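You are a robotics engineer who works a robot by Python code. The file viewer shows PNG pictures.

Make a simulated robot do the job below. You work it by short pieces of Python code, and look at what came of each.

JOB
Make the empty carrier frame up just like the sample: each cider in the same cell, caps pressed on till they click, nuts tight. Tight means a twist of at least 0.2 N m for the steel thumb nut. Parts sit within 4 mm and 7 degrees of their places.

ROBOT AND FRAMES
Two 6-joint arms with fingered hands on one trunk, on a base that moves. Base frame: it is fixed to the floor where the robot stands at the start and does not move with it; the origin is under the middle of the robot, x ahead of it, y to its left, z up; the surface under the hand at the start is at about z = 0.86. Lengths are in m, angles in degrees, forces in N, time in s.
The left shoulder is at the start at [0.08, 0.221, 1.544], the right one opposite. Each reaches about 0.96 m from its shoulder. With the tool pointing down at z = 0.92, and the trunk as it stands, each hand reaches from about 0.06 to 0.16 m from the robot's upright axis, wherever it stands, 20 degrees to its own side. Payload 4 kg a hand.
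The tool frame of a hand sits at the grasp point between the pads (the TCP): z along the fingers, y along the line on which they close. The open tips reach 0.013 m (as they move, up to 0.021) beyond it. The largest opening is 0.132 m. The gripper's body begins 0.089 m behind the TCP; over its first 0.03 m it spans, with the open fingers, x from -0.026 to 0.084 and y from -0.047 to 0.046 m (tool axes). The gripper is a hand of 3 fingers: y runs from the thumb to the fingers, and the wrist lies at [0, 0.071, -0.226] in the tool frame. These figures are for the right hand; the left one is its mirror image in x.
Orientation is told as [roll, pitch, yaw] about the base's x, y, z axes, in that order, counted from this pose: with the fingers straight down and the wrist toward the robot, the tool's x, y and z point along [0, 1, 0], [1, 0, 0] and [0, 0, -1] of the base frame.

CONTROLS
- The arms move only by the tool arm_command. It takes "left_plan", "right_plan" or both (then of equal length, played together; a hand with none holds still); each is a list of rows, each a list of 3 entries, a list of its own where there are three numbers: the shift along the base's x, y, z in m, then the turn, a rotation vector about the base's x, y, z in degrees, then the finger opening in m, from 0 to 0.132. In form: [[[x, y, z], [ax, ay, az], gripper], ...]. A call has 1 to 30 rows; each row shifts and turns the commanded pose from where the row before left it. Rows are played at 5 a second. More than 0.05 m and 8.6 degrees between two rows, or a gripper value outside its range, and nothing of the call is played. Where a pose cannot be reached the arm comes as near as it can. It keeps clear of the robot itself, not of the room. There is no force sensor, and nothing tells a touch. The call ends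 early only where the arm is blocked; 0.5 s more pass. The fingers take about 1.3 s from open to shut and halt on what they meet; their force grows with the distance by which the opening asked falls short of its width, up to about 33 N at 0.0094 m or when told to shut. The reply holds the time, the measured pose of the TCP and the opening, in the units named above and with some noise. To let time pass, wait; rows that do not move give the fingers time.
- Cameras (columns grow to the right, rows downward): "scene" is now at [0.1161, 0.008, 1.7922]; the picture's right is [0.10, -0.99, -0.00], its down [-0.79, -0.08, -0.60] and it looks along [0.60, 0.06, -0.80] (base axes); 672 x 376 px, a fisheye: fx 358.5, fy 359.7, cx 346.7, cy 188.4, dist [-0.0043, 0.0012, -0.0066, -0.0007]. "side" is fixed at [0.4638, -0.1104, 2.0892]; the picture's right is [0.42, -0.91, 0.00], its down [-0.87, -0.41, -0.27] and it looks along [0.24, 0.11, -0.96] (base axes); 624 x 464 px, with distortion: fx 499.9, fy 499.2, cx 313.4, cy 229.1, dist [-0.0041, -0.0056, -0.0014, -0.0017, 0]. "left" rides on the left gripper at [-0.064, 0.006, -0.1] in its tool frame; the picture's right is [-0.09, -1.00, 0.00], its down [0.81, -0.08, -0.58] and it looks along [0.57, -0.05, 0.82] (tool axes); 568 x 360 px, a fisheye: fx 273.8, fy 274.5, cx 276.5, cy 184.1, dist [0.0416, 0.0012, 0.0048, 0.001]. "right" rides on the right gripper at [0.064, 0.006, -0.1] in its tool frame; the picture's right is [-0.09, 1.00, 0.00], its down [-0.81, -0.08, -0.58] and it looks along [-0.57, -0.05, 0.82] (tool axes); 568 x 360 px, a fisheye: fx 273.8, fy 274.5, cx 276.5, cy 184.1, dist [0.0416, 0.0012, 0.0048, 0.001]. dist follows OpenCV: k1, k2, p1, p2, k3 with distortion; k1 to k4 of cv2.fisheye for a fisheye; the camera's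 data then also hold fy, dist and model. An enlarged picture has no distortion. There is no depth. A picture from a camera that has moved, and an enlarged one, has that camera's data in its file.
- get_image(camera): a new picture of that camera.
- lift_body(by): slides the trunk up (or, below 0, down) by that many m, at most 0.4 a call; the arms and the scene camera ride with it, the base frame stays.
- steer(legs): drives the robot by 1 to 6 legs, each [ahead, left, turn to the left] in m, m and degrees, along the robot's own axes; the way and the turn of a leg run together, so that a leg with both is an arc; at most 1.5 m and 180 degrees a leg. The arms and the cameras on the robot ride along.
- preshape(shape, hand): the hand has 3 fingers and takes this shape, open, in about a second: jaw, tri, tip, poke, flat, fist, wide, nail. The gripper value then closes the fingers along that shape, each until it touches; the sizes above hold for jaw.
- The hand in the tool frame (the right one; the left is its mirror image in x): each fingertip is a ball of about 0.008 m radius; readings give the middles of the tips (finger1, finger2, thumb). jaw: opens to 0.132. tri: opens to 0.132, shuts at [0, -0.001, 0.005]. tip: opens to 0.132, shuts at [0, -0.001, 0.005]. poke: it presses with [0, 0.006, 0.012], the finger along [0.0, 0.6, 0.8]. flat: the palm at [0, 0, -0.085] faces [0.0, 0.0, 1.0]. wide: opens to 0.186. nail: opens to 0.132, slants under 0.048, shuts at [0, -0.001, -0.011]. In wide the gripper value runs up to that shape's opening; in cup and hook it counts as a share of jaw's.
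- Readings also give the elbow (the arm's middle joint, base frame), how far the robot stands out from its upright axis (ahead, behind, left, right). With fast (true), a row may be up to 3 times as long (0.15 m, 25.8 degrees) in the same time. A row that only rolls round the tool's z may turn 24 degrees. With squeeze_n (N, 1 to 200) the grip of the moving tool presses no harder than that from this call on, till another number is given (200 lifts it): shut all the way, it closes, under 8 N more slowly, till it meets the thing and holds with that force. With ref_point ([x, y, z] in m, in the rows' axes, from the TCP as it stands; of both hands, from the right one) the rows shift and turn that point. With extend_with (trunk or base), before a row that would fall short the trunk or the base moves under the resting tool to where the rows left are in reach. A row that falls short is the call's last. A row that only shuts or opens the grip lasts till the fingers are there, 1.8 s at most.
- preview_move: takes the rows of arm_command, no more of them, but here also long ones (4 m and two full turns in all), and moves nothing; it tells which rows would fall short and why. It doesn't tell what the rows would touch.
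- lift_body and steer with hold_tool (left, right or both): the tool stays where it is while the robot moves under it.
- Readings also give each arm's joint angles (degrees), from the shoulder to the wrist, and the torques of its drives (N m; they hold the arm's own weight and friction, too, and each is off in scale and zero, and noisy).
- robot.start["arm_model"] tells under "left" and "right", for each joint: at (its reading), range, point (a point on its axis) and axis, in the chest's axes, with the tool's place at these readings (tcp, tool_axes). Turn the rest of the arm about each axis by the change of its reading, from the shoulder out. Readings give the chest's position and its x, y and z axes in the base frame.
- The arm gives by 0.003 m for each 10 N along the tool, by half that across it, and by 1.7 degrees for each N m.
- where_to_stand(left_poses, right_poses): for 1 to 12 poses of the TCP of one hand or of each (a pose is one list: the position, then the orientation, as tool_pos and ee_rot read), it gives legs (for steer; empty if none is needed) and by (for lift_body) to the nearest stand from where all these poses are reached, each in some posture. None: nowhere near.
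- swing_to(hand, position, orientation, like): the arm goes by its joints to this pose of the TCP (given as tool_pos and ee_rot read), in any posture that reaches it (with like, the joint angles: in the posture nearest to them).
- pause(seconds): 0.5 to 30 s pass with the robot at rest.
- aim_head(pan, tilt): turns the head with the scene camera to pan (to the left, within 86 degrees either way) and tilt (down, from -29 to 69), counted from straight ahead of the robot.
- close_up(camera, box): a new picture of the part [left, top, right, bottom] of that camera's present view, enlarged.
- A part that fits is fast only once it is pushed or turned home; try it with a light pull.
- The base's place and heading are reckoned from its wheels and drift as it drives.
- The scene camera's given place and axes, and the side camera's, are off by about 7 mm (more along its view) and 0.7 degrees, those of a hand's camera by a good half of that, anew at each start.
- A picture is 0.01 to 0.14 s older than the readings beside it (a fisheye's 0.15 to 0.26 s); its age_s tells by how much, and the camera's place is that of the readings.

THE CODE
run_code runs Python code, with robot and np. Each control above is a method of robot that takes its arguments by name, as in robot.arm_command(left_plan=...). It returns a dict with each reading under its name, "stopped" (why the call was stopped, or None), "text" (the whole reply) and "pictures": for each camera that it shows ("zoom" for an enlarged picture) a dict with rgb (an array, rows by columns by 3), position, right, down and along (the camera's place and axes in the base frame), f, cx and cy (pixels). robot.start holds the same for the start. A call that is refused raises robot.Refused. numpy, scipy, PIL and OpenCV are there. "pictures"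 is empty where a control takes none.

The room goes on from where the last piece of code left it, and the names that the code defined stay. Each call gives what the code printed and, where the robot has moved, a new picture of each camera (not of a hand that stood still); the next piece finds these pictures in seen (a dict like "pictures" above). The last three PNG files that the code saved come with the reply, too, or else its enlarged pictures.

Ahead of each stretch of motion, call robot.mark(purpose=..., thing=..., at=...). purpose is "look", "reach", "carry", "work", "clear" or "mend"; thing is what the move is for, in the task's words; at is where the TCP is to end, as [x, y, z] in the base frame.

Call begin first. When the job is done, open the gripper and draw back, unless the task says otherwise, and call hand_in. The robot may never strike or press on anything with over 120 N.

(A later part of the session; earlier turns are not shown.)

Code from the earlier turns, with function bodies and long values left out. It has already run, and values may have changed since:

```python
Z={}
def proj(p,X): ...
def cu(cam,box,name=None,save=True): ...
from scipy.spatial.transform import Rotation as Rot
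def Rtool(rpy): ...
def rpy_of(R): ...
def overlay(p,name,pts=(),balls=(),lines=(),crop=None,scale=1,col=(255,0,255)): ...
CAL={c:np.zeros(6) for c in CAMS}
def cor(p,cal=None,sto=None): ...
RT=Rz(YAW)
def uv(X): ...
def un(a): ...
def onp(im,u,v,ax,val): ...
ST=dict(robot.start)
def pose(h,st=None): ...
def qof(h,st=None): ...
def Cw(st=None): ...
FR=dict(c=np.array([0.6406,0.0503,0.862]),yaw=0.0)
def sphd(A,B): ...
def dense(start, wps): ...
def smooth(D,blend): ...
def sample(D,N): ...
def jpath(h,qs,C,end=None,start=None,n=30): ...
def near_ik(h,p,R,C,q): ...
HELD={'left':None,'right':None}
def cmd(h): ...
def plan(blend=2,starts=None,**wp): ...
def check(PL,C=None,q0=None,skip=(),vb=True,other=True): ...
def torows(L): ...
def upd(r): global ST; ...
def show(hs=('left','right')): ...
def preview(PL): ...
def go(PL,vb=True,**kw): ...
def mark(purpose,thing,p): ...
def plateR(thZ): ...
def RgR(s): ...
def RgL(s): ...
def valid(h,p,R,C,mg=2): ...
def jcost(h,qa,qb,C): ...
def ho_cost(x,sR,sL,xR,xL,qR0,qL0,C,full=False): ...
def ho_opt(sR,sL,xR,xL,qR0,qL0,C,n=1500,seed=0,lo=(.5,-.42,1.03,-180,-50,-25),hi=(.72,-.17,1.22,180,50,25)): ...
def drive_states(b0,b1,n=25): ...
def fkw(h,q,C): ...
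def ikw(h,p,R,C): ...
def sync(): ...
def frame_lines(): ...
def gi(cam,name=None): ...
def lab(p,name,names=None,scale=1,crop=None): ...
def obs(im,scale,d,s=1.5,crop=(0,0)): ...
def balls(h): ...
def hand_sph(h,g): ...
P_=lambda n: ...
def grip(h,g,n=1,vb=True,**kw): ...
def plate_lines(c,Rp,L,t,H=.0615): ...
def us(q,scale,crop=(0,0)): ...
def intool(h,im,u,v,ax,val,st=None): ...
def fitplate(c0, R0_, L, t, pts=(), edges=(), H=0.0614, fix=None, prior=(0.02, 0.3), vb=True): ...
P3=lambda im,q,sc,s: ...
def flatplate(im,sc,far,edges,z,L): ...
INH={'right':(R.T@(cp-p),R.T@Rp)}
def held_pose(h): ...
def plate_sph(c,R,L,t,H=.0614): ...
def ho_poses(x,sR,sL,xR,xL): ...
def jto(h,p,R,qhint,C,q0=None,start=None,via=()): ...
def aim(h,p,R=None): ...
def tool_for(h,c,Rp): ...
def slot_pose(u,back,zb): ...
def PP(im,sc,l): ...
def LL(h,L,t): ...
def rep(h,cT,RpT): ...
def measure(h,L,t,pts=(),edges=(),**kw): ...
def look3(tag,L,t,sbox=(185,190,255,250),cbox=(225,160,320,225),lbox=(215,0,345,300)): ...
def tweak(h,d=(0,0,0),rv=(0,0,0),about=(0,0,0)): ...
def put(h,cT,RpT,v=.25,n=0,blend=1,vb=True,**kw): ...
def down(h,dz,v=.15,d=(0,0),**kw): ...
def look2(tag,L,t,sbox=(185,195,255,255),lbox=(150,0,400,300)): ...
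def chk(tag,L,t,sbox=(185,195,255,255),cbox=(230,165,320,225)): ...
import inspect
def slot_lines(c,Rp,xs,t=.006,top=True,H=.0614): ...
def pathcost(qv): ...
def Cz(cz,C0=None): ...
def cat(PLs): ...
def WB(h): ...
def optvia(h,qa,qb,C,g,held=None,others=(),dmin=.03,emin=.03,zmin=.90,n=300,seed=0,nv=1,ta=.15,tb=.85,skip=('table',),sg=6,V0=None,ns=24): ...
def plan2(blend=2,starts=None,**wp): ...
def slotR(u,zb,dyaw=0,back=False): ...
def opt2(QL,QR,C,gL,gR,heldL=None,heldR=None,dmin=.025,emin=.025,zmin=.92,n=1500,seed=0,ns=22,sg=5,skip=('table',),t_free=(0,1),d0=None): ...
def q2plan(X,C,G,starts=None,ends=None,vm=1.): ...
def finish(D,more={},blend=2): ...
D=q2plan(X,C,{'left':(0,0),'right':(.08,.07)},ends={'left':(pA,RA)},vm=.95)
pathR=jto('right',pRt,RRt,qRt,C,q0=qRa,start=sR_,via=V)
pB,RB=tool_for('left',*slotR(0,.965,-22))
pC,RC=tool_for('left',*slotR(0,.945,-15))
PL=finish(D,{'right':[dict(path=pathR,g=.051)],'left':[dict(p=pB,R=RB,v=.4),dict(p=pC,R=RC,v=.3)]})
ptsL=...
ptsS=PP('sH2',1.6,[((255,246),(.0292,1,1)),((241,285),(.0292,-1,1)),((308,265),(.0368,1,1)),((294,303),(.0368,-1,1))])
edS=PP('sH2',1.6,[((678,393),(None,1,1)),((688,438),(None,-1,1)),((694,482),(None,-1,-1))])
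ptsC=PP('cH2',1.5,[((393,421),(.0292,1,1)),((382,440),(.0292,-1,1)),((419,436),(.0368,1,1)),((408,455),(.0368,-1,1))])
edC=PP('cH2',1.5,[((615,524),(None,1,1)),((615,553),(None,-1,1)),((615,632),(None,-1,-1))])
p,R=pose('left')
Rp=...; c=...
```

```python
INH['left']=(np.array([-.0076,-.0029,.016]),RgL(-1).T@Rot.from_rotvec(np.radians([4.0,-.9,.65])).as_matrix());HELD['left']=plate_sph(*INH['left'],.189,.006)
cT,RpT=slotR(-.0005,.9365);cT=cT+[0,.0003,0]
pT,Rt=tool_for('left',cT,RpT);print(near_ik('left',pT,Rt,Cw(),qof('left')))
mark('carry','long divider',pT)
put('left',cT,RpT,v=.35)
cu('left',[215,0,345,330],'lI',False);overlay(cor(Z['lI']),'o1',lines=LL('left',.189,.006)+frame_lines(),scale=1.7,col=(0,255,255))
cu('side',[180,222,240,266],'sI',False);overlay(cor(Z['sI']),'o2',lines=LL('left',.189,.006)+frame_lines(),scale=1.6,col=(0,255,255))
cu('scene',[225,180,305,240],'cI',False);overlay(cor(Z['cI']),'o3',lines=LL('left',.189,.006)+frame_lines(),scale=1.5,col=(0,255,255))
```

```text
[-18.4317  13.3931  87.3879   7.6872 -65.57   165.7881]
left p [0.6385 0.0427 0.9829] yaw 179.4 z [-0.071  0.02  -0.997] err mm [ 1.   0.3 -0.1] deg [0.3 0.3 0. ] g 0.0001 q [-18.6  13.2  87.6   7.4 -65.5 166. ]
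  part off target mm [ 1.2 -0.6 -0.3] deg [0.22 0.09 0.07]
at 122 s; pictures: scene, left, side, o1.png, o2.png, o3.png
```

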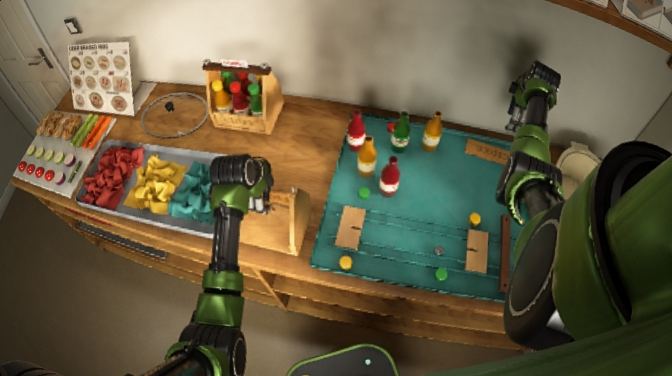

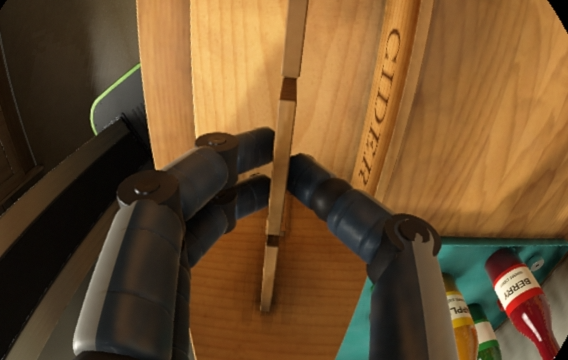

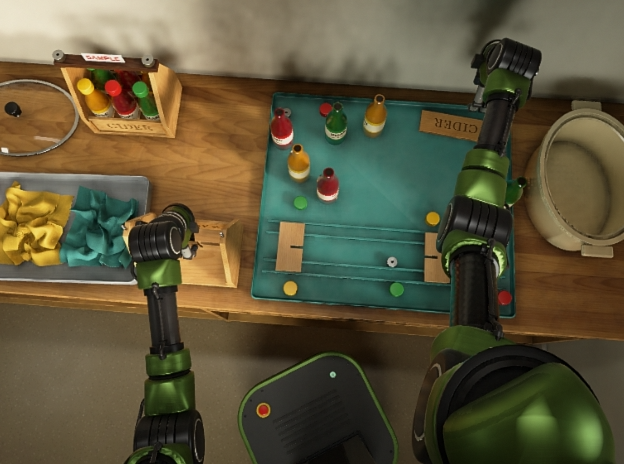

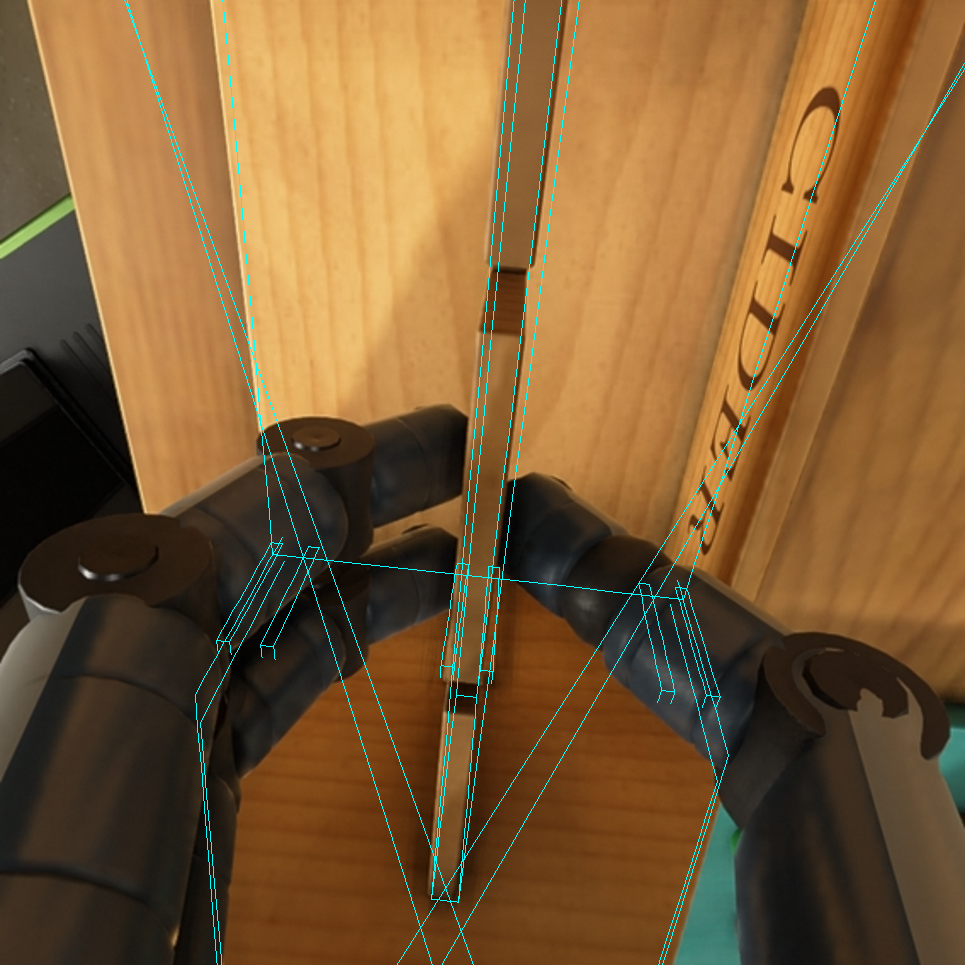

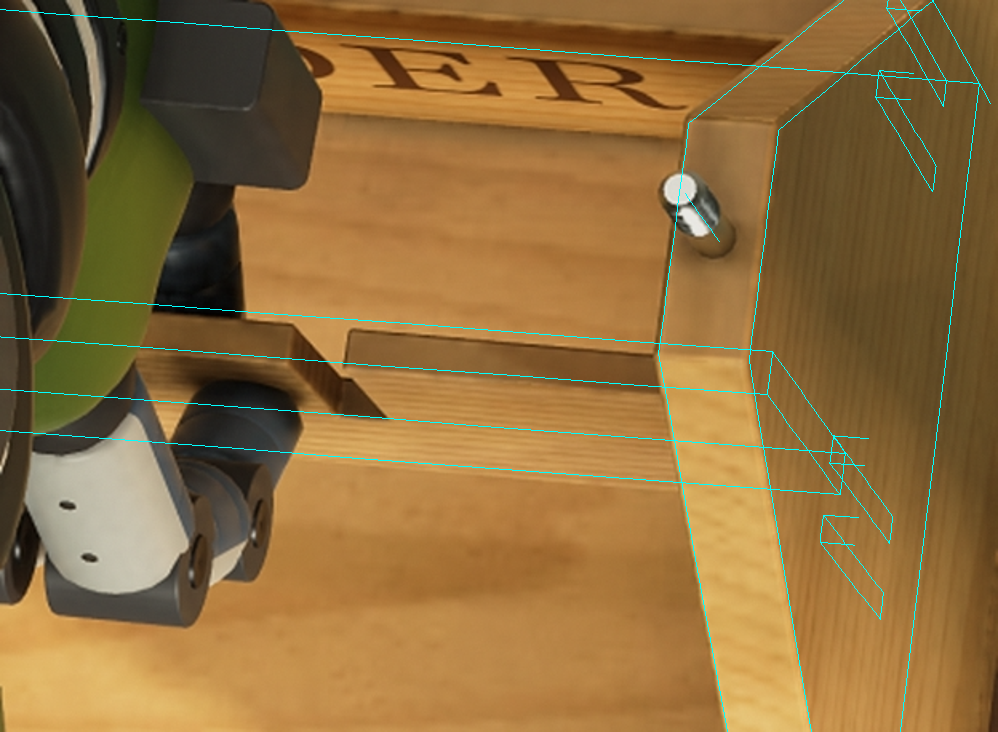

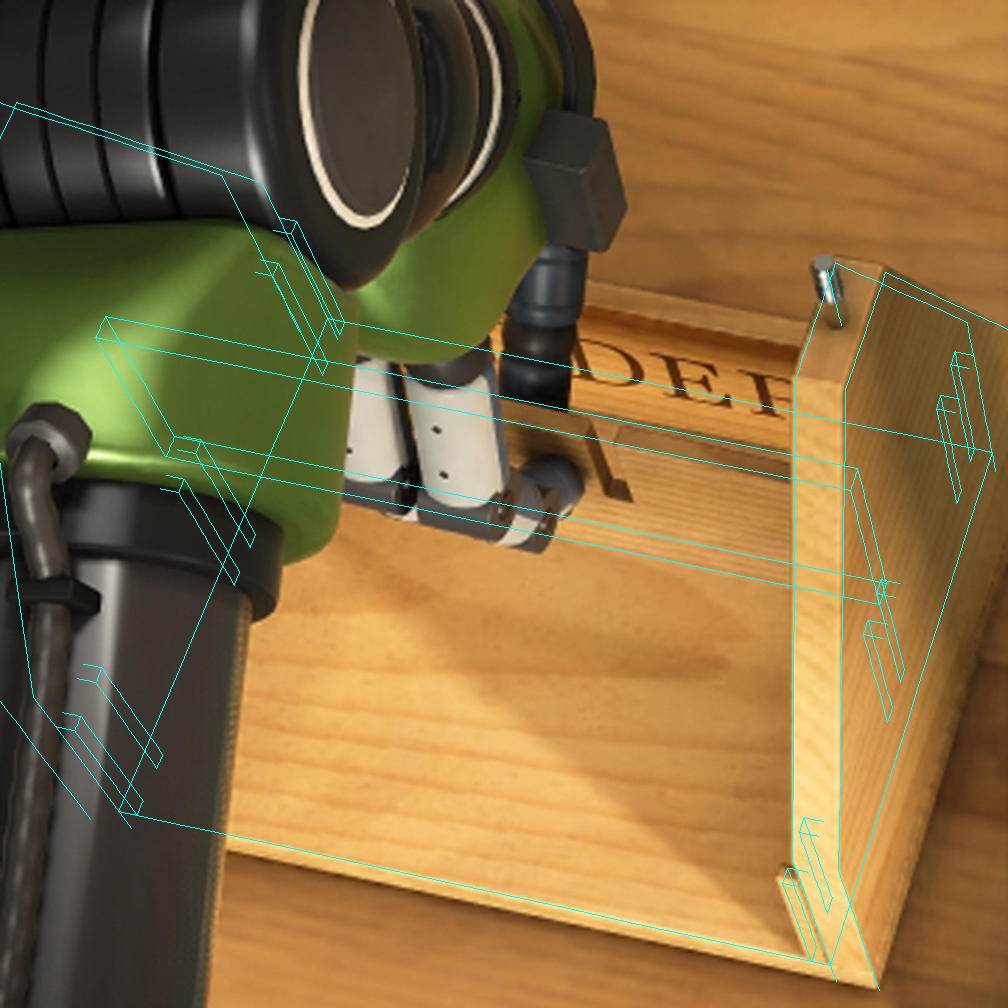

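```python
def fresh(n=4,cam='left'):
    global ST
    rs=[robot.get_image(camera=cam) for _ in range(n)]
    upd(rs[-1])
    for h in('left','right'):
        ST[h+'_tool_pos']=np.mean([r[h+'_tool_pos'] for r in rs],0)
        ST[h+'_ee_rot']=rpy_of(Rot.from_matrix([Rtool(r[h+'_ee_rot']) for r in rs]).mean().as_matrix())
    return rs
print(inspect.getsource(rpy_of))
old=pose('left')
rs=fresh(6)
print([r['left_tool_pos'] for r in rs]);print([r['left_ee_rot'] for r in rs]);print([r['time'] if 'time' in r else None for r in rs],list(rs[0].keys()))
print(old[0],pose('left')[0]);rep('left',cT,RpT)
for r in rs[:4]:
    pc=cor(dict(r['pictures']['left'],cam='left',stance=1));p,R=pose('left');print(R.T@(uv(pc['position'])-p))
for n in('lH','lI'):
    pc=cor(Z[n]);print(n,uv(pc['position']),R.T@(uv(pc['position'])-p))
```

```text
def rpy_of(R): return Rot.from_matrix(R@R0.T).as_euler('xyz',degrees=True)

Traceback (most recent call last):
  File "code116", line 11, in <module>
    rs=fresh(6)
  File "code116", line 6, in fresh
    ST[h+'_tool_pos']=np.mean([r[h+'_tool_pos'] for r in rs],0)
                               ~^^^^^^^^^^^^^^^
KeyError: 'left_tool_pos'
at 122 s; pictures: none, as the robot has not moved
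```

```python
print(list(ST.keys()))
def campose(p):
    A=np.stack([p['right'],p['down'],p['along']],1);U_,_,Vt_=np.linalg.svd(A);return np.array(p['position']),U_@Vt_
pl=np.array(ST['left_tool_pos']);Rl=Rtool(ST['left_ee_rot'])
for p in [seen['left'],Z['lI']]+[gi('left') for _ in range(4)]:
    o,A=campose(p);print(o,(Rl.T@(o-pl)).round(4),Rot.from_matrix(Rl.T@A).as_rotvec(degrees=True).round(2),p.get('age_s'))
pl=np.array(ST['right_tool_pos']);Rl=Rtool(ST['right_ee_rot'])
for p in [gi('right') for _ in range(3)]:
    o,A=campose(p);print(o,(Rl.T@(o-pl)).round(4),Rot.from_matrix(Rl.T@A).as_rotvec(degrees=True).round(2),p.get('age_s'))
print(CAL)
```

```text
['stopped', 'text', 'clock', 'left_tool_pos', 'left_ee_rot', 'left_grip_width', 'left_shape', 'left_fingertips', 'left_joint angles', 'left_joint torques', 'left_elbow', 'right_tool_pos', 'right_ee_rot', 'right_grip_width', 'right_shape', 'right_fingertips', 'right_joint angles', 'right_joint torques', 'right_elbow', 'trunk travel left (down, up)', 'robot x, y, heading', 'stands out', 'chest position', 'chest axes', 'head pan, tilt', 'pictures', 'arm_model', "left joints allow a turn about the tool's z of", "right joints allow a turn about the tool's z of", 'taken']
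[0.5628 0.3186 1.0836] [-0.0633  0.0069 -0.0993] [-26.52  29.21 -92.08] 0.183
[0.5628 0.3186 1.0836] [-0.0633  0.0069 -0.0993] [-26.52  29.21 -92.08] 0.183
[0.5628 0.3186 1.0836] [-0.0633  0.0069 -0.0993] [-26.52  29.21 -92.08] 0.183
[0.5628 0.3186 1.0836] [-0.0633  0.0069 -0.0993] [-26.52  29.21 -92.08] 0.183
[0.5628 0.3186 1.0836] [-0.0633  0.0069 -0.0993] [-26.52  29.21 -92.08] 0.183
[0.5628 0.3186 1.0836] [-0.0633  0.0069 -0.0993] [-26.52  29.21 -92.08] 0.183
[ 1.184  -0.2603  1.1488] [ 0.0654  0.0056 -0.0994] [-26.56 -28.96  92.09] 0.177
[ 1.184  -0.2603  1.1488] [ 0.0654  0.0056 -0.0994] [-26.56 -28.96  92.09] 0.177
[ 1.184  -0.2603  1.1488] [ 0.0654  0.0056 -0.0994] [-26.56 -28.96  92.09] 0.177
{'scene': array([-0.0032, -0.0015, -0.002 ,  0.0144,  0.0041,  0.0012]), 'side': array([-0.0013, -0.    ,  0.0021, -0.0067, -0.0023,  0.0049]), 'left': array([ 0.0006, -0.0015,  0.0015, -0.0001, -0.0021, -0.0009]), 'right': array([-0.002 , -0.0016, -0.0065,  0.0008, -0.0026, -0.0024])}
at 122 s; pictures: none, as the robot has not moved
```

```python
S_=[]
for nm,d in [('start',robot.start)]+[(n,v) for n,v in list(globals().items()) if isinstance(v,dict) and 'left_tool_pos' in v and 'pictures' in v and n not in('ST','ST1','ST2','STa','d','v')]:
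    for h in('left','right'):
        if h in d['pictures']:
            o,A=campose(d['pictures'][h]);Rl=Rtool(d[h+'_ee_rot']);t=Rl.T@(o-np.array(d[h+'_tool_pos']));rv=Rot.from_matrix(Rl.T@A).as_rotvec(degrees=True)
            print(nm,h,t,rv.round(2))
print(robot.start['text'][:300] if 'text' in robot.start else '')
A=np.array([[-0.09,1.00,0.00],[-0.81,-0.08,-0.58],[-0.57,-0.05,0.82]]).T;U_,_,Vt_=np.linalg.svd(A);print(Rot.from_matrix(U_@Vt_).as_rotvec(degrees=True))
```

```text
start left [-0.0645  0.0061 -0.1   ] [-26.37  29.23 -92.01]
start right [ 0.0635  0.006  -0.0988] [-26.57 -29.06  92.02]
st left [-0.0645  0.0061 -0.1   ] [-26.37  29.23 -92.01]
st right [ 0.0635  0.006  -0.0988] [-26.57 -29.06  92.02]
clock: 0.0
left_tool_pos: [0.6493, 0.2117, 0.9854]
left_ee_rot: [0.0, 0.0, 0.0]
left_grip_width: 0.132
left_shape: jaw
left_fingertips: [[-0.0124, 0.0738, 0.0052], [0.012, 0.0746, 0.0056], [0.0, -0.0749, 0.0041]]
left_joint angles: [-0.8, 50.1, 0.0, 26.1, 0.6, -116.1, 0.8]
left_joint torques: [-0.47
[-26.713  -29.0632  92.0175]
at 122 s; pictures: none, as the robot has not moved
```

```python
MOUNT={'left':(np.array([-.0642,.0061,-.0997]),Rot.from_rotvec([-26.52,29.11,-92.05],degrees=True).as_matrix()),'right':(np.array([.0642,.0061,-.0997]),Rot.from_rotvec([-26.52,-29.11,92.05],degrees=True).as_matrix())}
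def exact(hs=('left','right'),pics=None):
    global ST
    ST=dict(ST)
    for h in hs:
        p=(pics or {}).get(h) or gi(h);o,A=campose(p);R=A@MOUNT[h][1].T
        ST[h+'_tool_pos']=o-R@MOUNT[h][0];ST[h+'_ee_rot']=rpy_of(R)
_upd0=upd
def upd(r):
    _upd0(r);pics=r.get('pictures') or {}
    exact(pics=pics)
    return r
exact();show()
ptsL=PP('lI',1.7,[((428,895),(1,-1,1)),((453,897),(1,1,1)),((448,680),(.0292,-1,1)),((479,683),(.0292,1,1)),((444,712),(.0368,-1,1)),((476,715),(.0368,1,1)),((485,263),(-.0368,-1,1)),((535,267),(-.0368,1,1)),((478,332),(-.0292,-1,1)),((524,336),(-.0292,1,1))])
ptsS=PP('sI',1.6,[((294,323),(.0292,1,1)),((290,364),(.0292,-1,1)),((350,328),(.0368,1,1)),((345,369),(.0368,-1,1))])
edS=PP('sI',1.6,[((655,353),(None,1,1)),((660,395),(None,-1,1)),((675,491),(None,-1,-1)),((320,461),(None,-1,-1))])
ptsC=PP('cI',1.5,[((591,419),(.0292,1,1)),((586,439),(.0292,-1,1)),((620,425),(.0368,1,1)),((614,445),(.0368,-1,1))])
edC=PP('cI',1.5,[((790,463),(None,1,1)),((790,484),(None,-1,1)),((790,592),(None,-1,-1))])
p,R=pose('left')
for nm,pp,ee in(('LS',ptsL+ptsS,edS),('LSC',ptsL+ptsS+ptsC,edS+edC)):
    c,Rp=fitplate(*held_pose('left'),.189,.006,pts=pp,edges=ee,prior=(.005,.05))
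    print(nm,R.T@(c-p),np.degrees(Rot.from_matrix(RgL(-1)@(R.T@Rp)).as_rotvec()).round(2),c-FR['c'],'bottom corners',[(c+Rp@[s*.0945,0,-.0307]-FR['c']).round(4) for s in(1,-1)])
cu('left',[245,195,315,265],'lI2',False);overlay(cor(Z['lI2']),'o1',lines=plate_lines(c,Rp,.189,.006)+frame_lines(),scale=1.7,col=(0,255,255));overlay(cor(Z['lI2']),'o2',scale=1.7)
```

```text
left p [0.6378 0.0417 0.9826] yaw 179.5 z [-0.07   0.019 -0.997] err mm [ 0.3 -0.7 -0.5] deg [0.2 0.2 0.1] g 0.0001 q [-18.6  13.2  87.6   7.4 -65.5 166. ]
right p [ 1.0323 -0.5897  1.0492] yaw 176.8 z [-0.     0.002 -1.   ] err mm [-0.4 -0.4 -1.7] deg [0.1 0.  0.3] g 0.0505 q [ 44.3  42.7  51.1   8.4 -54.4 167.2]
res mm [ 0.1  0.1 -0.2 -0.1 -0.2  0.3  0.   0.2 -0.2 -0.1 -0.4  0.4  0.1  0.1 -0.1 -0.  -0.2  0.2 -0.2  0.1 -0.  -0.3 -0.1  0.   0.1  0.  -0.   0.  -0.3
  0.1 -0.   0.1  0.   0.2  0.4  0.2  0.   0.   0.   0.1  0.3  0.1 -0.2  0.1 -0.2  0.2] sd [0.13 0.19 0.29 0.22 0.24 0.1 ]
LS [-0.0083 -0.0028  0.017 ] [ 4.04 -1.06  0.47] [-0.0002 -0.0006  0.1031] bottom corners [array([-0.0003, -0.0951,  0.0724]), array([-0.    ,  0.0939,  0.0724])]
res mm [ 0.2  0.1 -0.2 -0.  -0.1  0.2 -0.2  0.2 -0.2 -0.2 -0.4  0.4 -0.1  0.1 -0.1 -0.2 -0.2  0.3 -0.1  0.1 -0.  -0.3 -0.2  0.   0.1  0.  -0.   0.  -0.4
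  0.1  0.4 -0.   0.1  0.6  0.3  0.2  0.4 -0.1  0.1  0.5  0.2  0.2 -0.4  0.1 -0.2  0.1  0.6  0.3 -0.7  0.1 -0.3 -0.4  0.6 -0.  -0.2  0.1 -0.   0.2
 -0.5  0.1 -0.2] sd [0.12 0.15 0.24 0.18 0.22 0.09]
LSC [-0.0089 -0.0027  0.0162] [ 3.85 -0.61  0.45] [-0.0002 -0.      0.1039] bottom corners [array([-0.0005, -0.0943,  0.0724]), array([-0.0001,  0.0947,  0.0739])]
at 122 s; pictures: o1.png, o2.png
```

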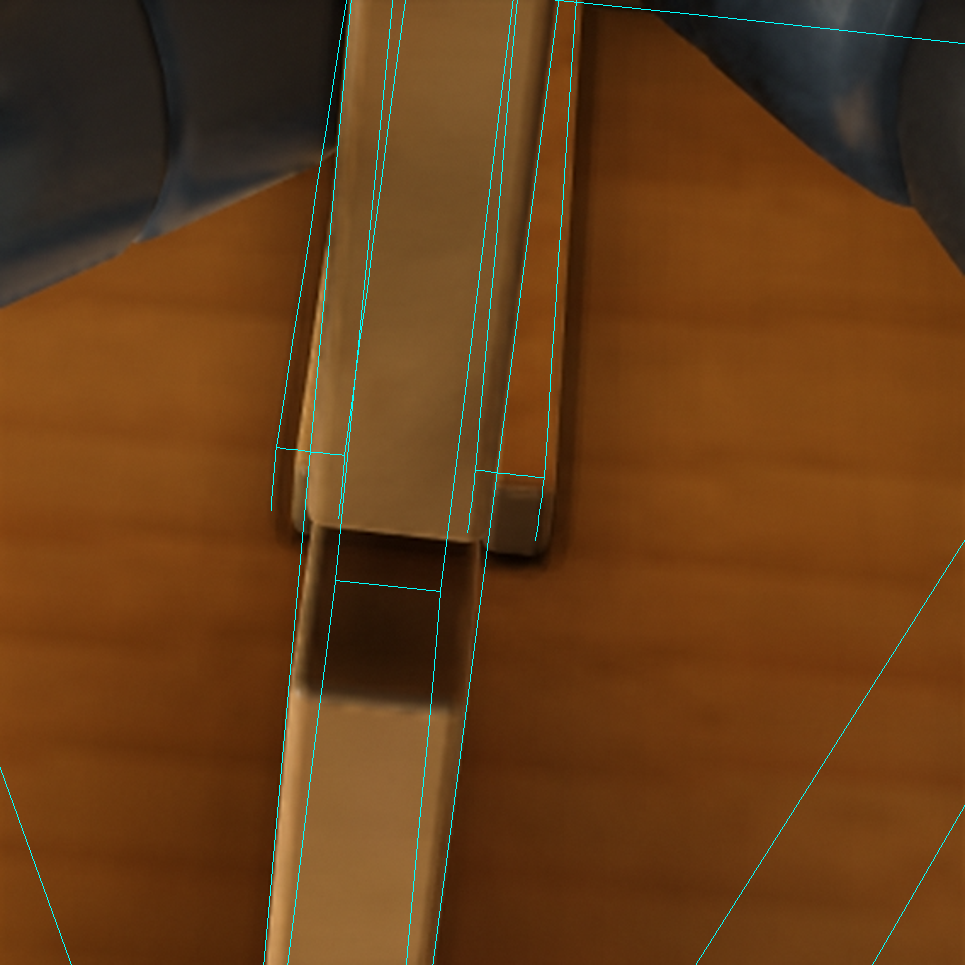

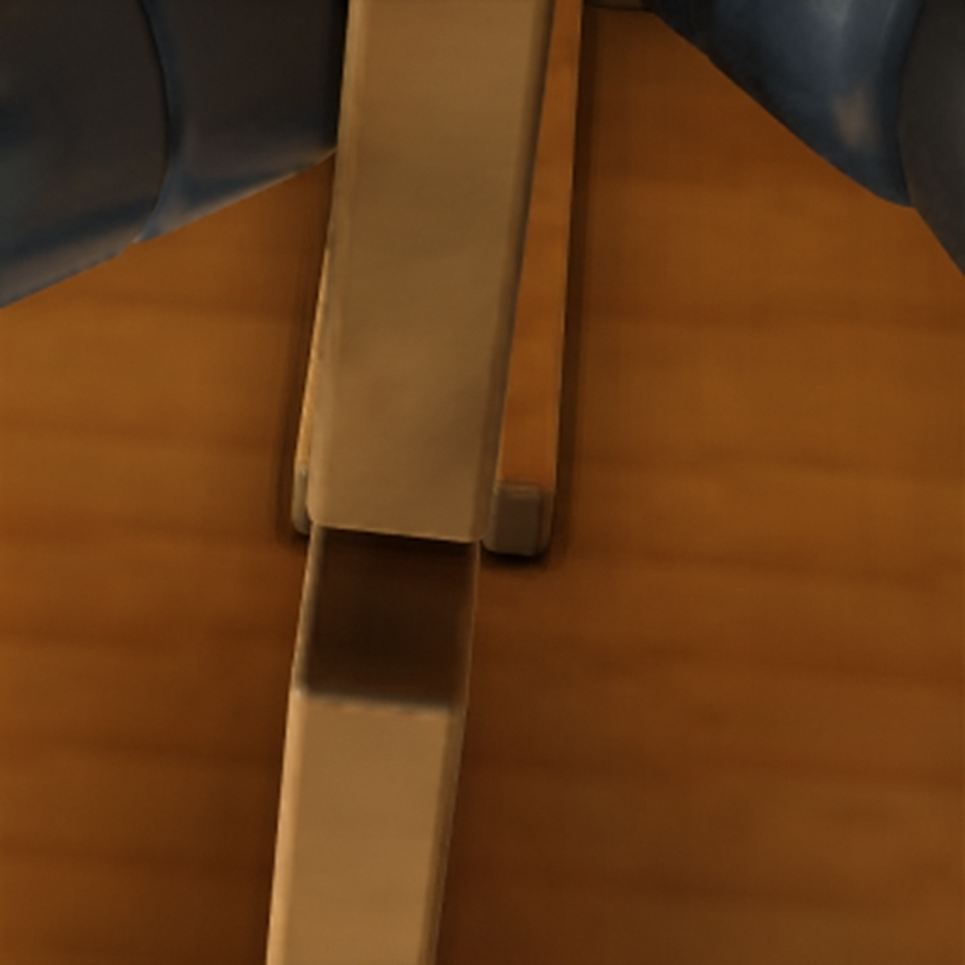

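```python
for nm,qs_,z in(('front edge',[(212,0),(235,230),(257,420)],.874),('slat foot',[(810,0),(740,275),(685,470)],.874)):
    print(nm,[(onp('lI',*us(q,1.7),2,z)-FR['c']).round(4) for q in qs_])
cu('left',[140,0,260,140],'t1',False);overlay(cor(Z['t1']),'o1',lines=frame_lines(),scale=1.7,col=(0,255,255))
cu('left',[330,0,470,200],'t2',False);overlay(cor(Z['t2']),'o2',lines=frame_lines()+plate_lines(*slot_pose(.0668,True,.874),.189,.008),scale=1.7,col=(0,255,255))
cu('scene',[210,215,310,265],'t3',False);overlay(cor(Z['t3']),'o3',lines=frame_lines(),scale=1.7,col=(0,255,255))
```

```text
front edge [array([-0.0781,  0.0643,  0.0115]), array([-0.078 ,  0.0135,  0.0115]), array([-0.0768, -0.0434,  0.0115])]
slat foot [array([0.0611, 0.0752, 0.0115]), array([0.0629, 0.0155, 0.0115]), array([ 0.0631, -0.0448,  0.0115])]
at 122 s; pictures: o1.png, o2.png, o3.png
```

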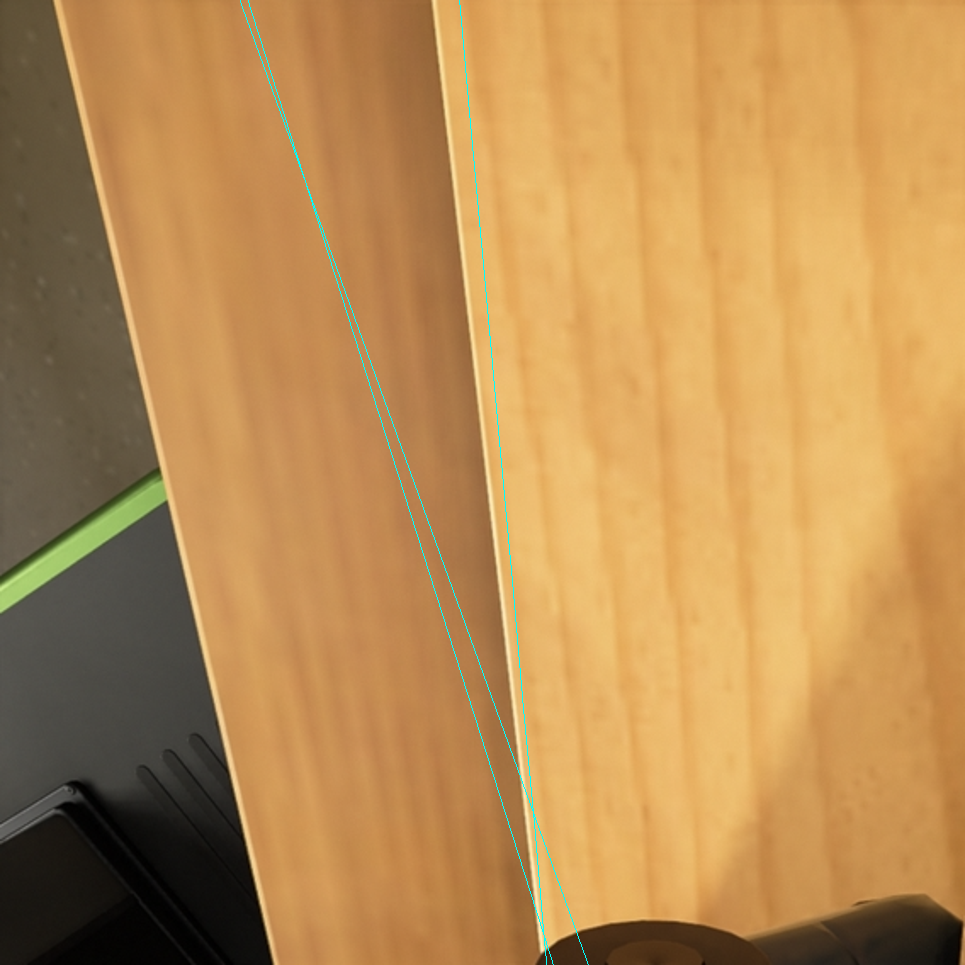

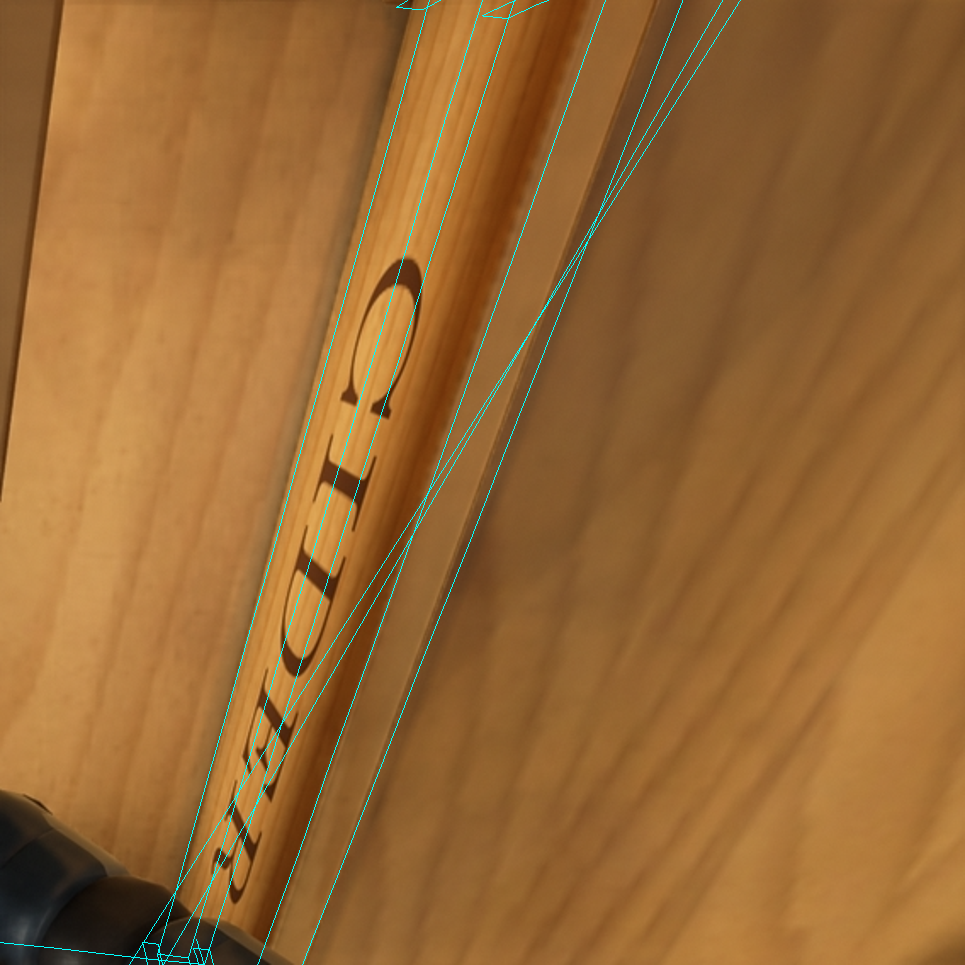

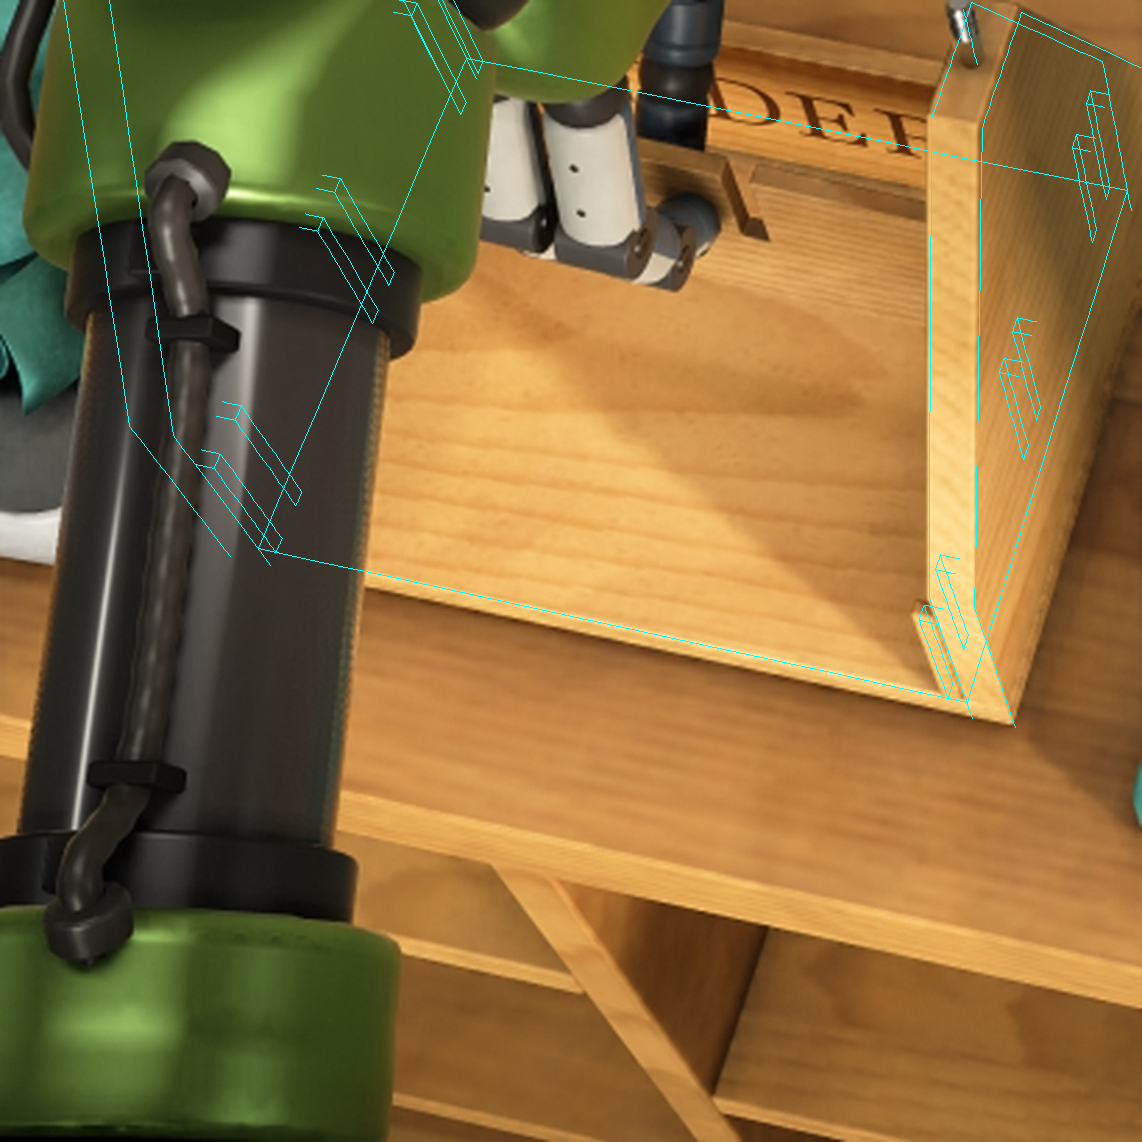

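```python
def fr(im,sc,qs_,z,nm=''):
    P=np.array([onp(im,*us(q,sc),2,z)-FR['c'] for q in qs_]);k=np.polyfit(P[:,1],P[:,0],1)
    print(nm,P[:,:2].round(4).tolist(),'yaw %.2f u0 %.4f'%(-np.degrees(np.arctan(k[0])),k[1]))
fr('t1',1.7,[(432,0),(486,480),(541,950)],.874,'front L')
fr('t2',1.7,[(582,0),(437,450),(277,900)],.9354,'slat in')
fr('t2',1.7,[(657,0),(470,510),(345,840)],.9354,'slat out')
fr('t3',1.7,[(367,579),(660,639),(940,697)],.874,'front C')
fr('t3',1.7,[(367,589),(660,649),(1010,723)],.8625,'front C foot')
cu('side',[160,255,245,295],'t4',False);overlay(cor(Z['t4']),'o1',lines=frame_lines(),scale=1.7,col=(0,255,255))
cu('side',[115,205,165,243],'t5',False);overlay(cor(Z['t5']),'o2',lines=frame_lines(),scale=1.5,col=(0,255,255))
```

```text
front L [[-0.0787, 0.0714], [-0.0778, 0.0214], [-0.0763, -0.0473]] yaw 1.18 u0 -0.0773
slat in [[0.0604, 0.0821], [0.062, 0.0372], [0.062, -0.0361]] yaw 0.71 u0 0.0618
slat out [[0.0682, 0.0826], [0.0693, 0.0303], [0.0696, -0.0228]] yaw 0.76 u0 0.0695
front C [[-0.0772, 0.0655], [-0.0763, -0.0141], [-0.0757, -0.089]] yaw 0.58 u0 -0.0765
front C foot [[-0.0762, 0.0691], [-0.0752, -0.0113], [-0.0747, -0.1059]] yaw 0.46 u0 -0.0755
at 122 s; pictures: o1.png, o2.png
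```

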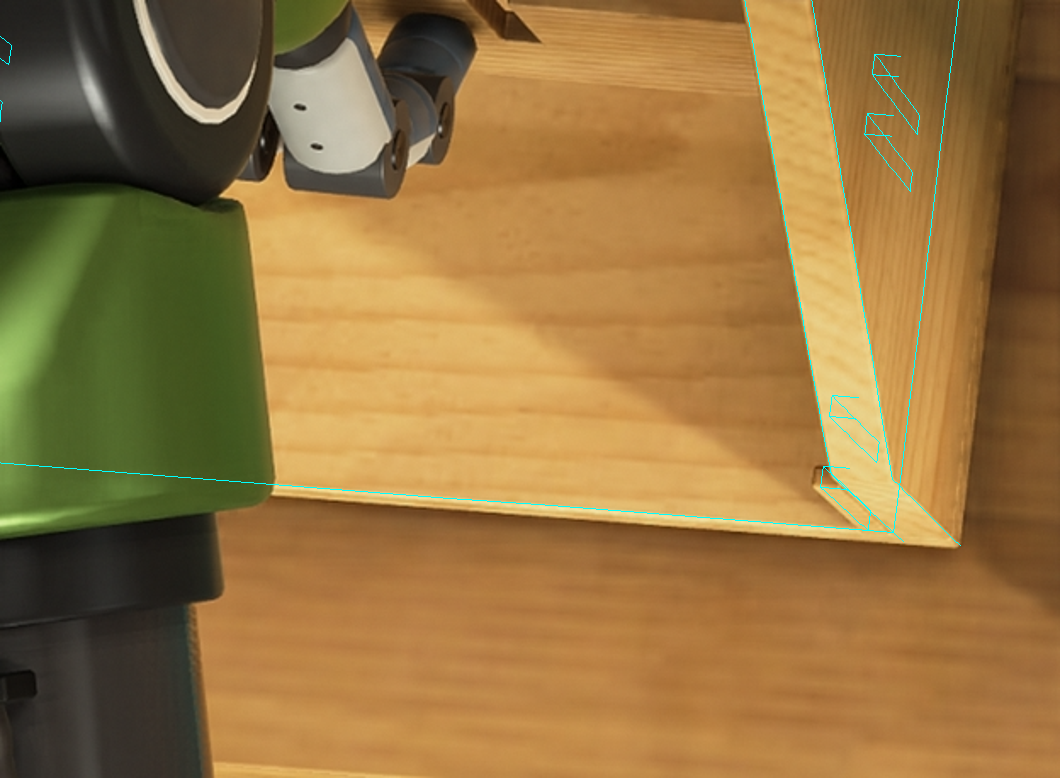

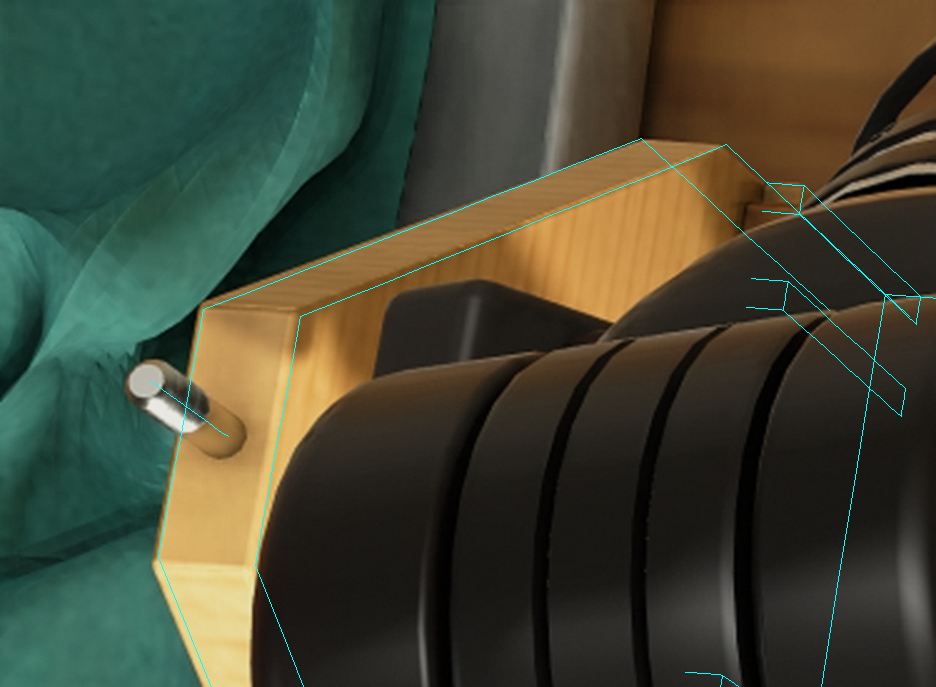

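```python
from scipy.ndimage import map_coordinates, gaussian_filter
def edge(im,A,B,z=None,w=.002,n=25,pol=0,vb=True,nm='',sm=1.0):
    # A,B: table points; search across (horizontally) within +-w; returns table points on plane z
    p=cor(Z[im]);G=gaussian_filter(p['rgb'].astype(float),(sm,sm,0));A=np.array(A,float);B=np.array(B,float);nn=un(np.cross(B-A,[0,0,1]));out=[]
    s=np.linspace(-w,w,81)
    for t in np.linspace(0,1,n):
        pr=0
        for dt in np.linspace(-.5,.5,7)/n:
            X_=(A+(B-A)*(t+dt))+np.outer(s,nn);q=proj(p,X_@RT.T)
            pr=pr+np.stack([map_coordinates(G[...,k],[q[:,1],q[:,0]],order=1,mode='nearest') for k in range(3)],1)
        g=np.gradient(pr,axis=0);g=np.linalg.norm(g,axis=1) if pol==0 else pol*g.sum(1)
        i=g[2:-2].argmax()+2;ww=np.maximum(g[max(i-8,0):i+9]-g[i]*.7,0);out.append(A+(B-A)*t+nn*(s[max(i-8,0):i+9]@ww/ww.sum()))
    out=np.array(out);d=un(B-A);a=(out-A)@d;b=(out-A)@nn;ok=np.ones(n,bool)
    for _ in range(4):
        k=np.polyfit(a[ok],b[ok],1);r_=b-np.polyval(k,a);ok=np.abs(r_)<max(2*np.median(np.abs(r_))*1.5,.00005)
    L_=np.linalg.norm(B-A);A2=A+nn*k[1];B2=B+nn*np.polyval(k,L_)
    if vb: print(nm,im,'ends',(A2-FR['c'])[:2].round(4),(B2-FR['c'])[:2].round(4),'dir %.2f'%np.degrees(np.arctan2((B2-A2)[1],(B2-A2)[0])),'rms mm %.2f'%(r_[ok].std()*1000),ok.sum())
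    return A2,B2
F=lambda u,v,z:FR['c']*[1,1,0]+[u,v,z]
zt=.9354;zp=c[2]+.0307
cu('side',[185,212,240,256],'t6',False)
edge('t6',F(.003,-.078,zp),F(.003,-.04,zp),w=.0015,nm='plate back')
edge('t6',F(.003,-.026,zp),F(.003,-.012,zp),w=.0015,nm='plate back')
edge('t6',F(.0705,-.07,zt),F(.0705,-.01,zt),w=.002,nm='slat out')
edge('t6',F(.0625,-.07,zt),F(.0625,-.01,zt),w=.002,nm='slat in')
edge('t4',F(-.0755,-.10,.8625),F(-.0755,.055,.8625),w=.001,nm='front foot',pol=0)
edge('t4',F(-.0755,-.10,.8625),F(-.0755,.055,.8625),w=.002,nm='front foot',pol=-1)
edge('t3',F(-.0755,-.10,.8625),F(-.0755,.06,.8625),w=.002,nm='front foot',pol=-1)
edge('t1',F(-.0775,-.04,.874),F(-.0775,.065,.874),w=.0025,nm='front top',pol=1)
edge('t2',F(.0695,-.02,zt),F(.0695,.075,zt),w=.002,nm='slat out')
edge('t2',F(.062,-.02,zt),F(.062,.075,zt),w=.002,nm='slat in')
for u_,pol in((.003,0),(-.003,0)):
    edge('lI',F(u_,-.09,zp),F(u_,-.04,zp),w=.001,nm='plate',pol=pol)
    edge('lI',F(u_,.04,zp),F(u_,.065,zp),w=.001,nm='plate',pol=pol)
overlay(cor(Z['t6']),'o1',scale=1.7)
```

```text
plate back t6 ends [ 0.0023 -0.078 ] [ 0.0027 -0.04  ] dir 89.34 rms mm 0.02 24
plate back t6 ends [ 0.0028 -0.026 ] [ 0.0028 -0.012 ] dir 90.16 rms mm 0.05 24
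slat out t6 ends [ 0.0709 -0.07  ] [ 0.0709 -0.01  ] dir 90.08 rms mm 0.14 24
slat in t6 ends [ 0.0636 -0.07  ] [ 0.0636 -0.01  ] dir 90.00 rms mm 0.08 25
front foot t4 ends [-0.0761 -0.1   ] [-0.0761  0.055 ] dir 89.99 rms mm 0.03 21
front foot t4 ends [-0.0737 -0.1   ] [-0.0738  0.055 ] dir 90.02 rms mm 0.02 19
front foot t3 ends [-0.0769 -0.1   ] [-0.0772  0.06  ] dir 90.11 rms mm 0.05 21
front top t1 ends [-0.0766 -0.04  ] [-0.0786  0.065 ] dir 91.10 rms mm 0.01 25
slat out t2 ends [ 0.0703 -0.02  ] [0.0682 0.075 ] dir 91.30 rms mm 0.03 21
slat in t2 ends [ 0.0632 -0.02  ] [0.0614 0.075 ] dir 91.07 rms mm 0.03 21
plate lI ends [ 0.0025 -0.09  ] [ 0.0023 -0.04  ] dir 90.17 rms mm 0.06 24
plate lI ends [0.0027 0.04  ] [0.0027 0.065 ] dir 90.05 rms mm 0.01 21
plate lI ends [-0.0034 -0.09  ] [-0.0033 -0.04  ] dir 89.97 rms mm 0.03 22
plate lI ends [-0.0027  0.04  ] [-0.0028  0.065 ] dir 90.14 rms mm 0.01 21
at 122 s; pictures: o1.png
```

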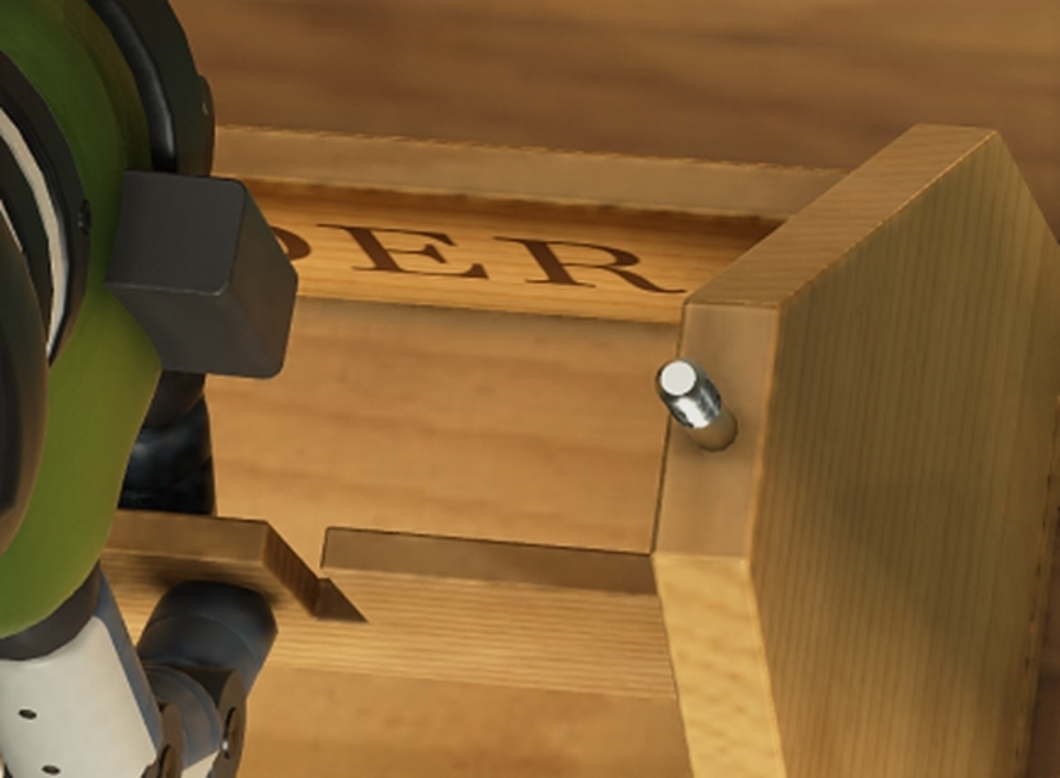

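```python
upd(robot.pause(seconds=.5));show(['left'])
cu('left',[140,0,260,140],'t1',False);cu('left',[330,0,470,200],'t2',False);cu('left',[215,0,345,330],'lI',False);cu('side',[185,212,240,256],'t6',False);cu('scene',[255,185,305,235],'t7',False)
print({k:Z[k].get('age_s') for k in('t1','t6','t7')})
edge('t6',F(.003,-.078,zp),F(.003,-.04,zp),w=.0015,nm='plate back')
edge('t6',F(.003,-.026,zp),F(.003,-.012,zp),w=.0015,nm='plate back')
edge('t7',F(.003,-.085,zp),F(.003,-.04,zp),w=.002,nm='plate back')
edge('t1',F(-.0775,-.04,.874),F(-.0775,.065,.874),w=.0025,nm='front top',pol=1)
edge('t2',F(.0695,-.02,zt),F(.0695,.075,zt),w=.002,nm='slat out')
edge('t2',F(.062,-.02,zt),F(.062,.075,zt),w=.002,nm='slat in')
for u_,pol in((.003,0),(-.003,0)):
    edge('lI',F(u_,-.09,zp),F(u_,-.04,zp),w=.001,nm='plate',pol=pol)
    edge('lI',F(u_,.04,zp),F(u_,.065,zp),w=.001,nm='plate',pol=pol)
cu('left',[245,195,315,265],'lI2',False);overlay(cor(Z['lI2']),'o1',lines=plate_lines(c,Rp,.189,.006)+frame_lines(),scale=1.7,col=(0,255,255))
```

```text
left p [0.638  0.0417 0.9826] yaw 179.5 z [-0.071  0.019 -0.997] err mm [ 0.5 -0.8 -0.4] deg [0.2 0.2 0.1] g 0.0001 q [-18.6  13.3  87.6   7.3 -65.5 166.1]
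{'t1': 0.162, 't6': 0.064, 't7': 0.231}
plate back t6 ends [ 0.0026 -0.078 ] [ 0.0029 -0.04  ] dir 89.55 rms mm 0.02 24
plate back t6 ends [ 0.0029 -0.026 ] [ 0.0028 -0.012 ] dir 90.29 rms mm 0.04 23
plate back t7 ends [ 0.0046 -0.085 ] [ 0.0051 -0.04  ] dir 89.34 rms mm 0.13 19
front top t1 ends [-0.0763 -0.04  ] [-0.0766  0.065 ] dir 90.21 rms mm 0.00 25
slat out t2 ends [ 0.0713 -0.02  ] [0.0704 0.075 ] dir 90.54 rms mm 0.03 21
slat in t2 ends [ 0.064 -0.02 ] [0.0635 0.075 ] dir 90.29 rms mm 0.03 21
plate lI ends [ 0.0027 -0.09  ] [ 0.0025 -0.04  ] dir 90.22 rms mm 0.05 23
plate lI ends [0.0029 0.04  ] [0.0029 0.065 ] dir 90.07 rms mm 0.01 21
plate lI ends [-0.0032 -0.09  ] [-0.0032 -0.04  ] dir 89.96 rms mm 0.04 24
plate lI ends [-0.0026  0.04  ] [-0.0026  0.065 ] dir 90.17 rms mm 0.01 20
at 123 s; pictures: scene, side, o1.png
```

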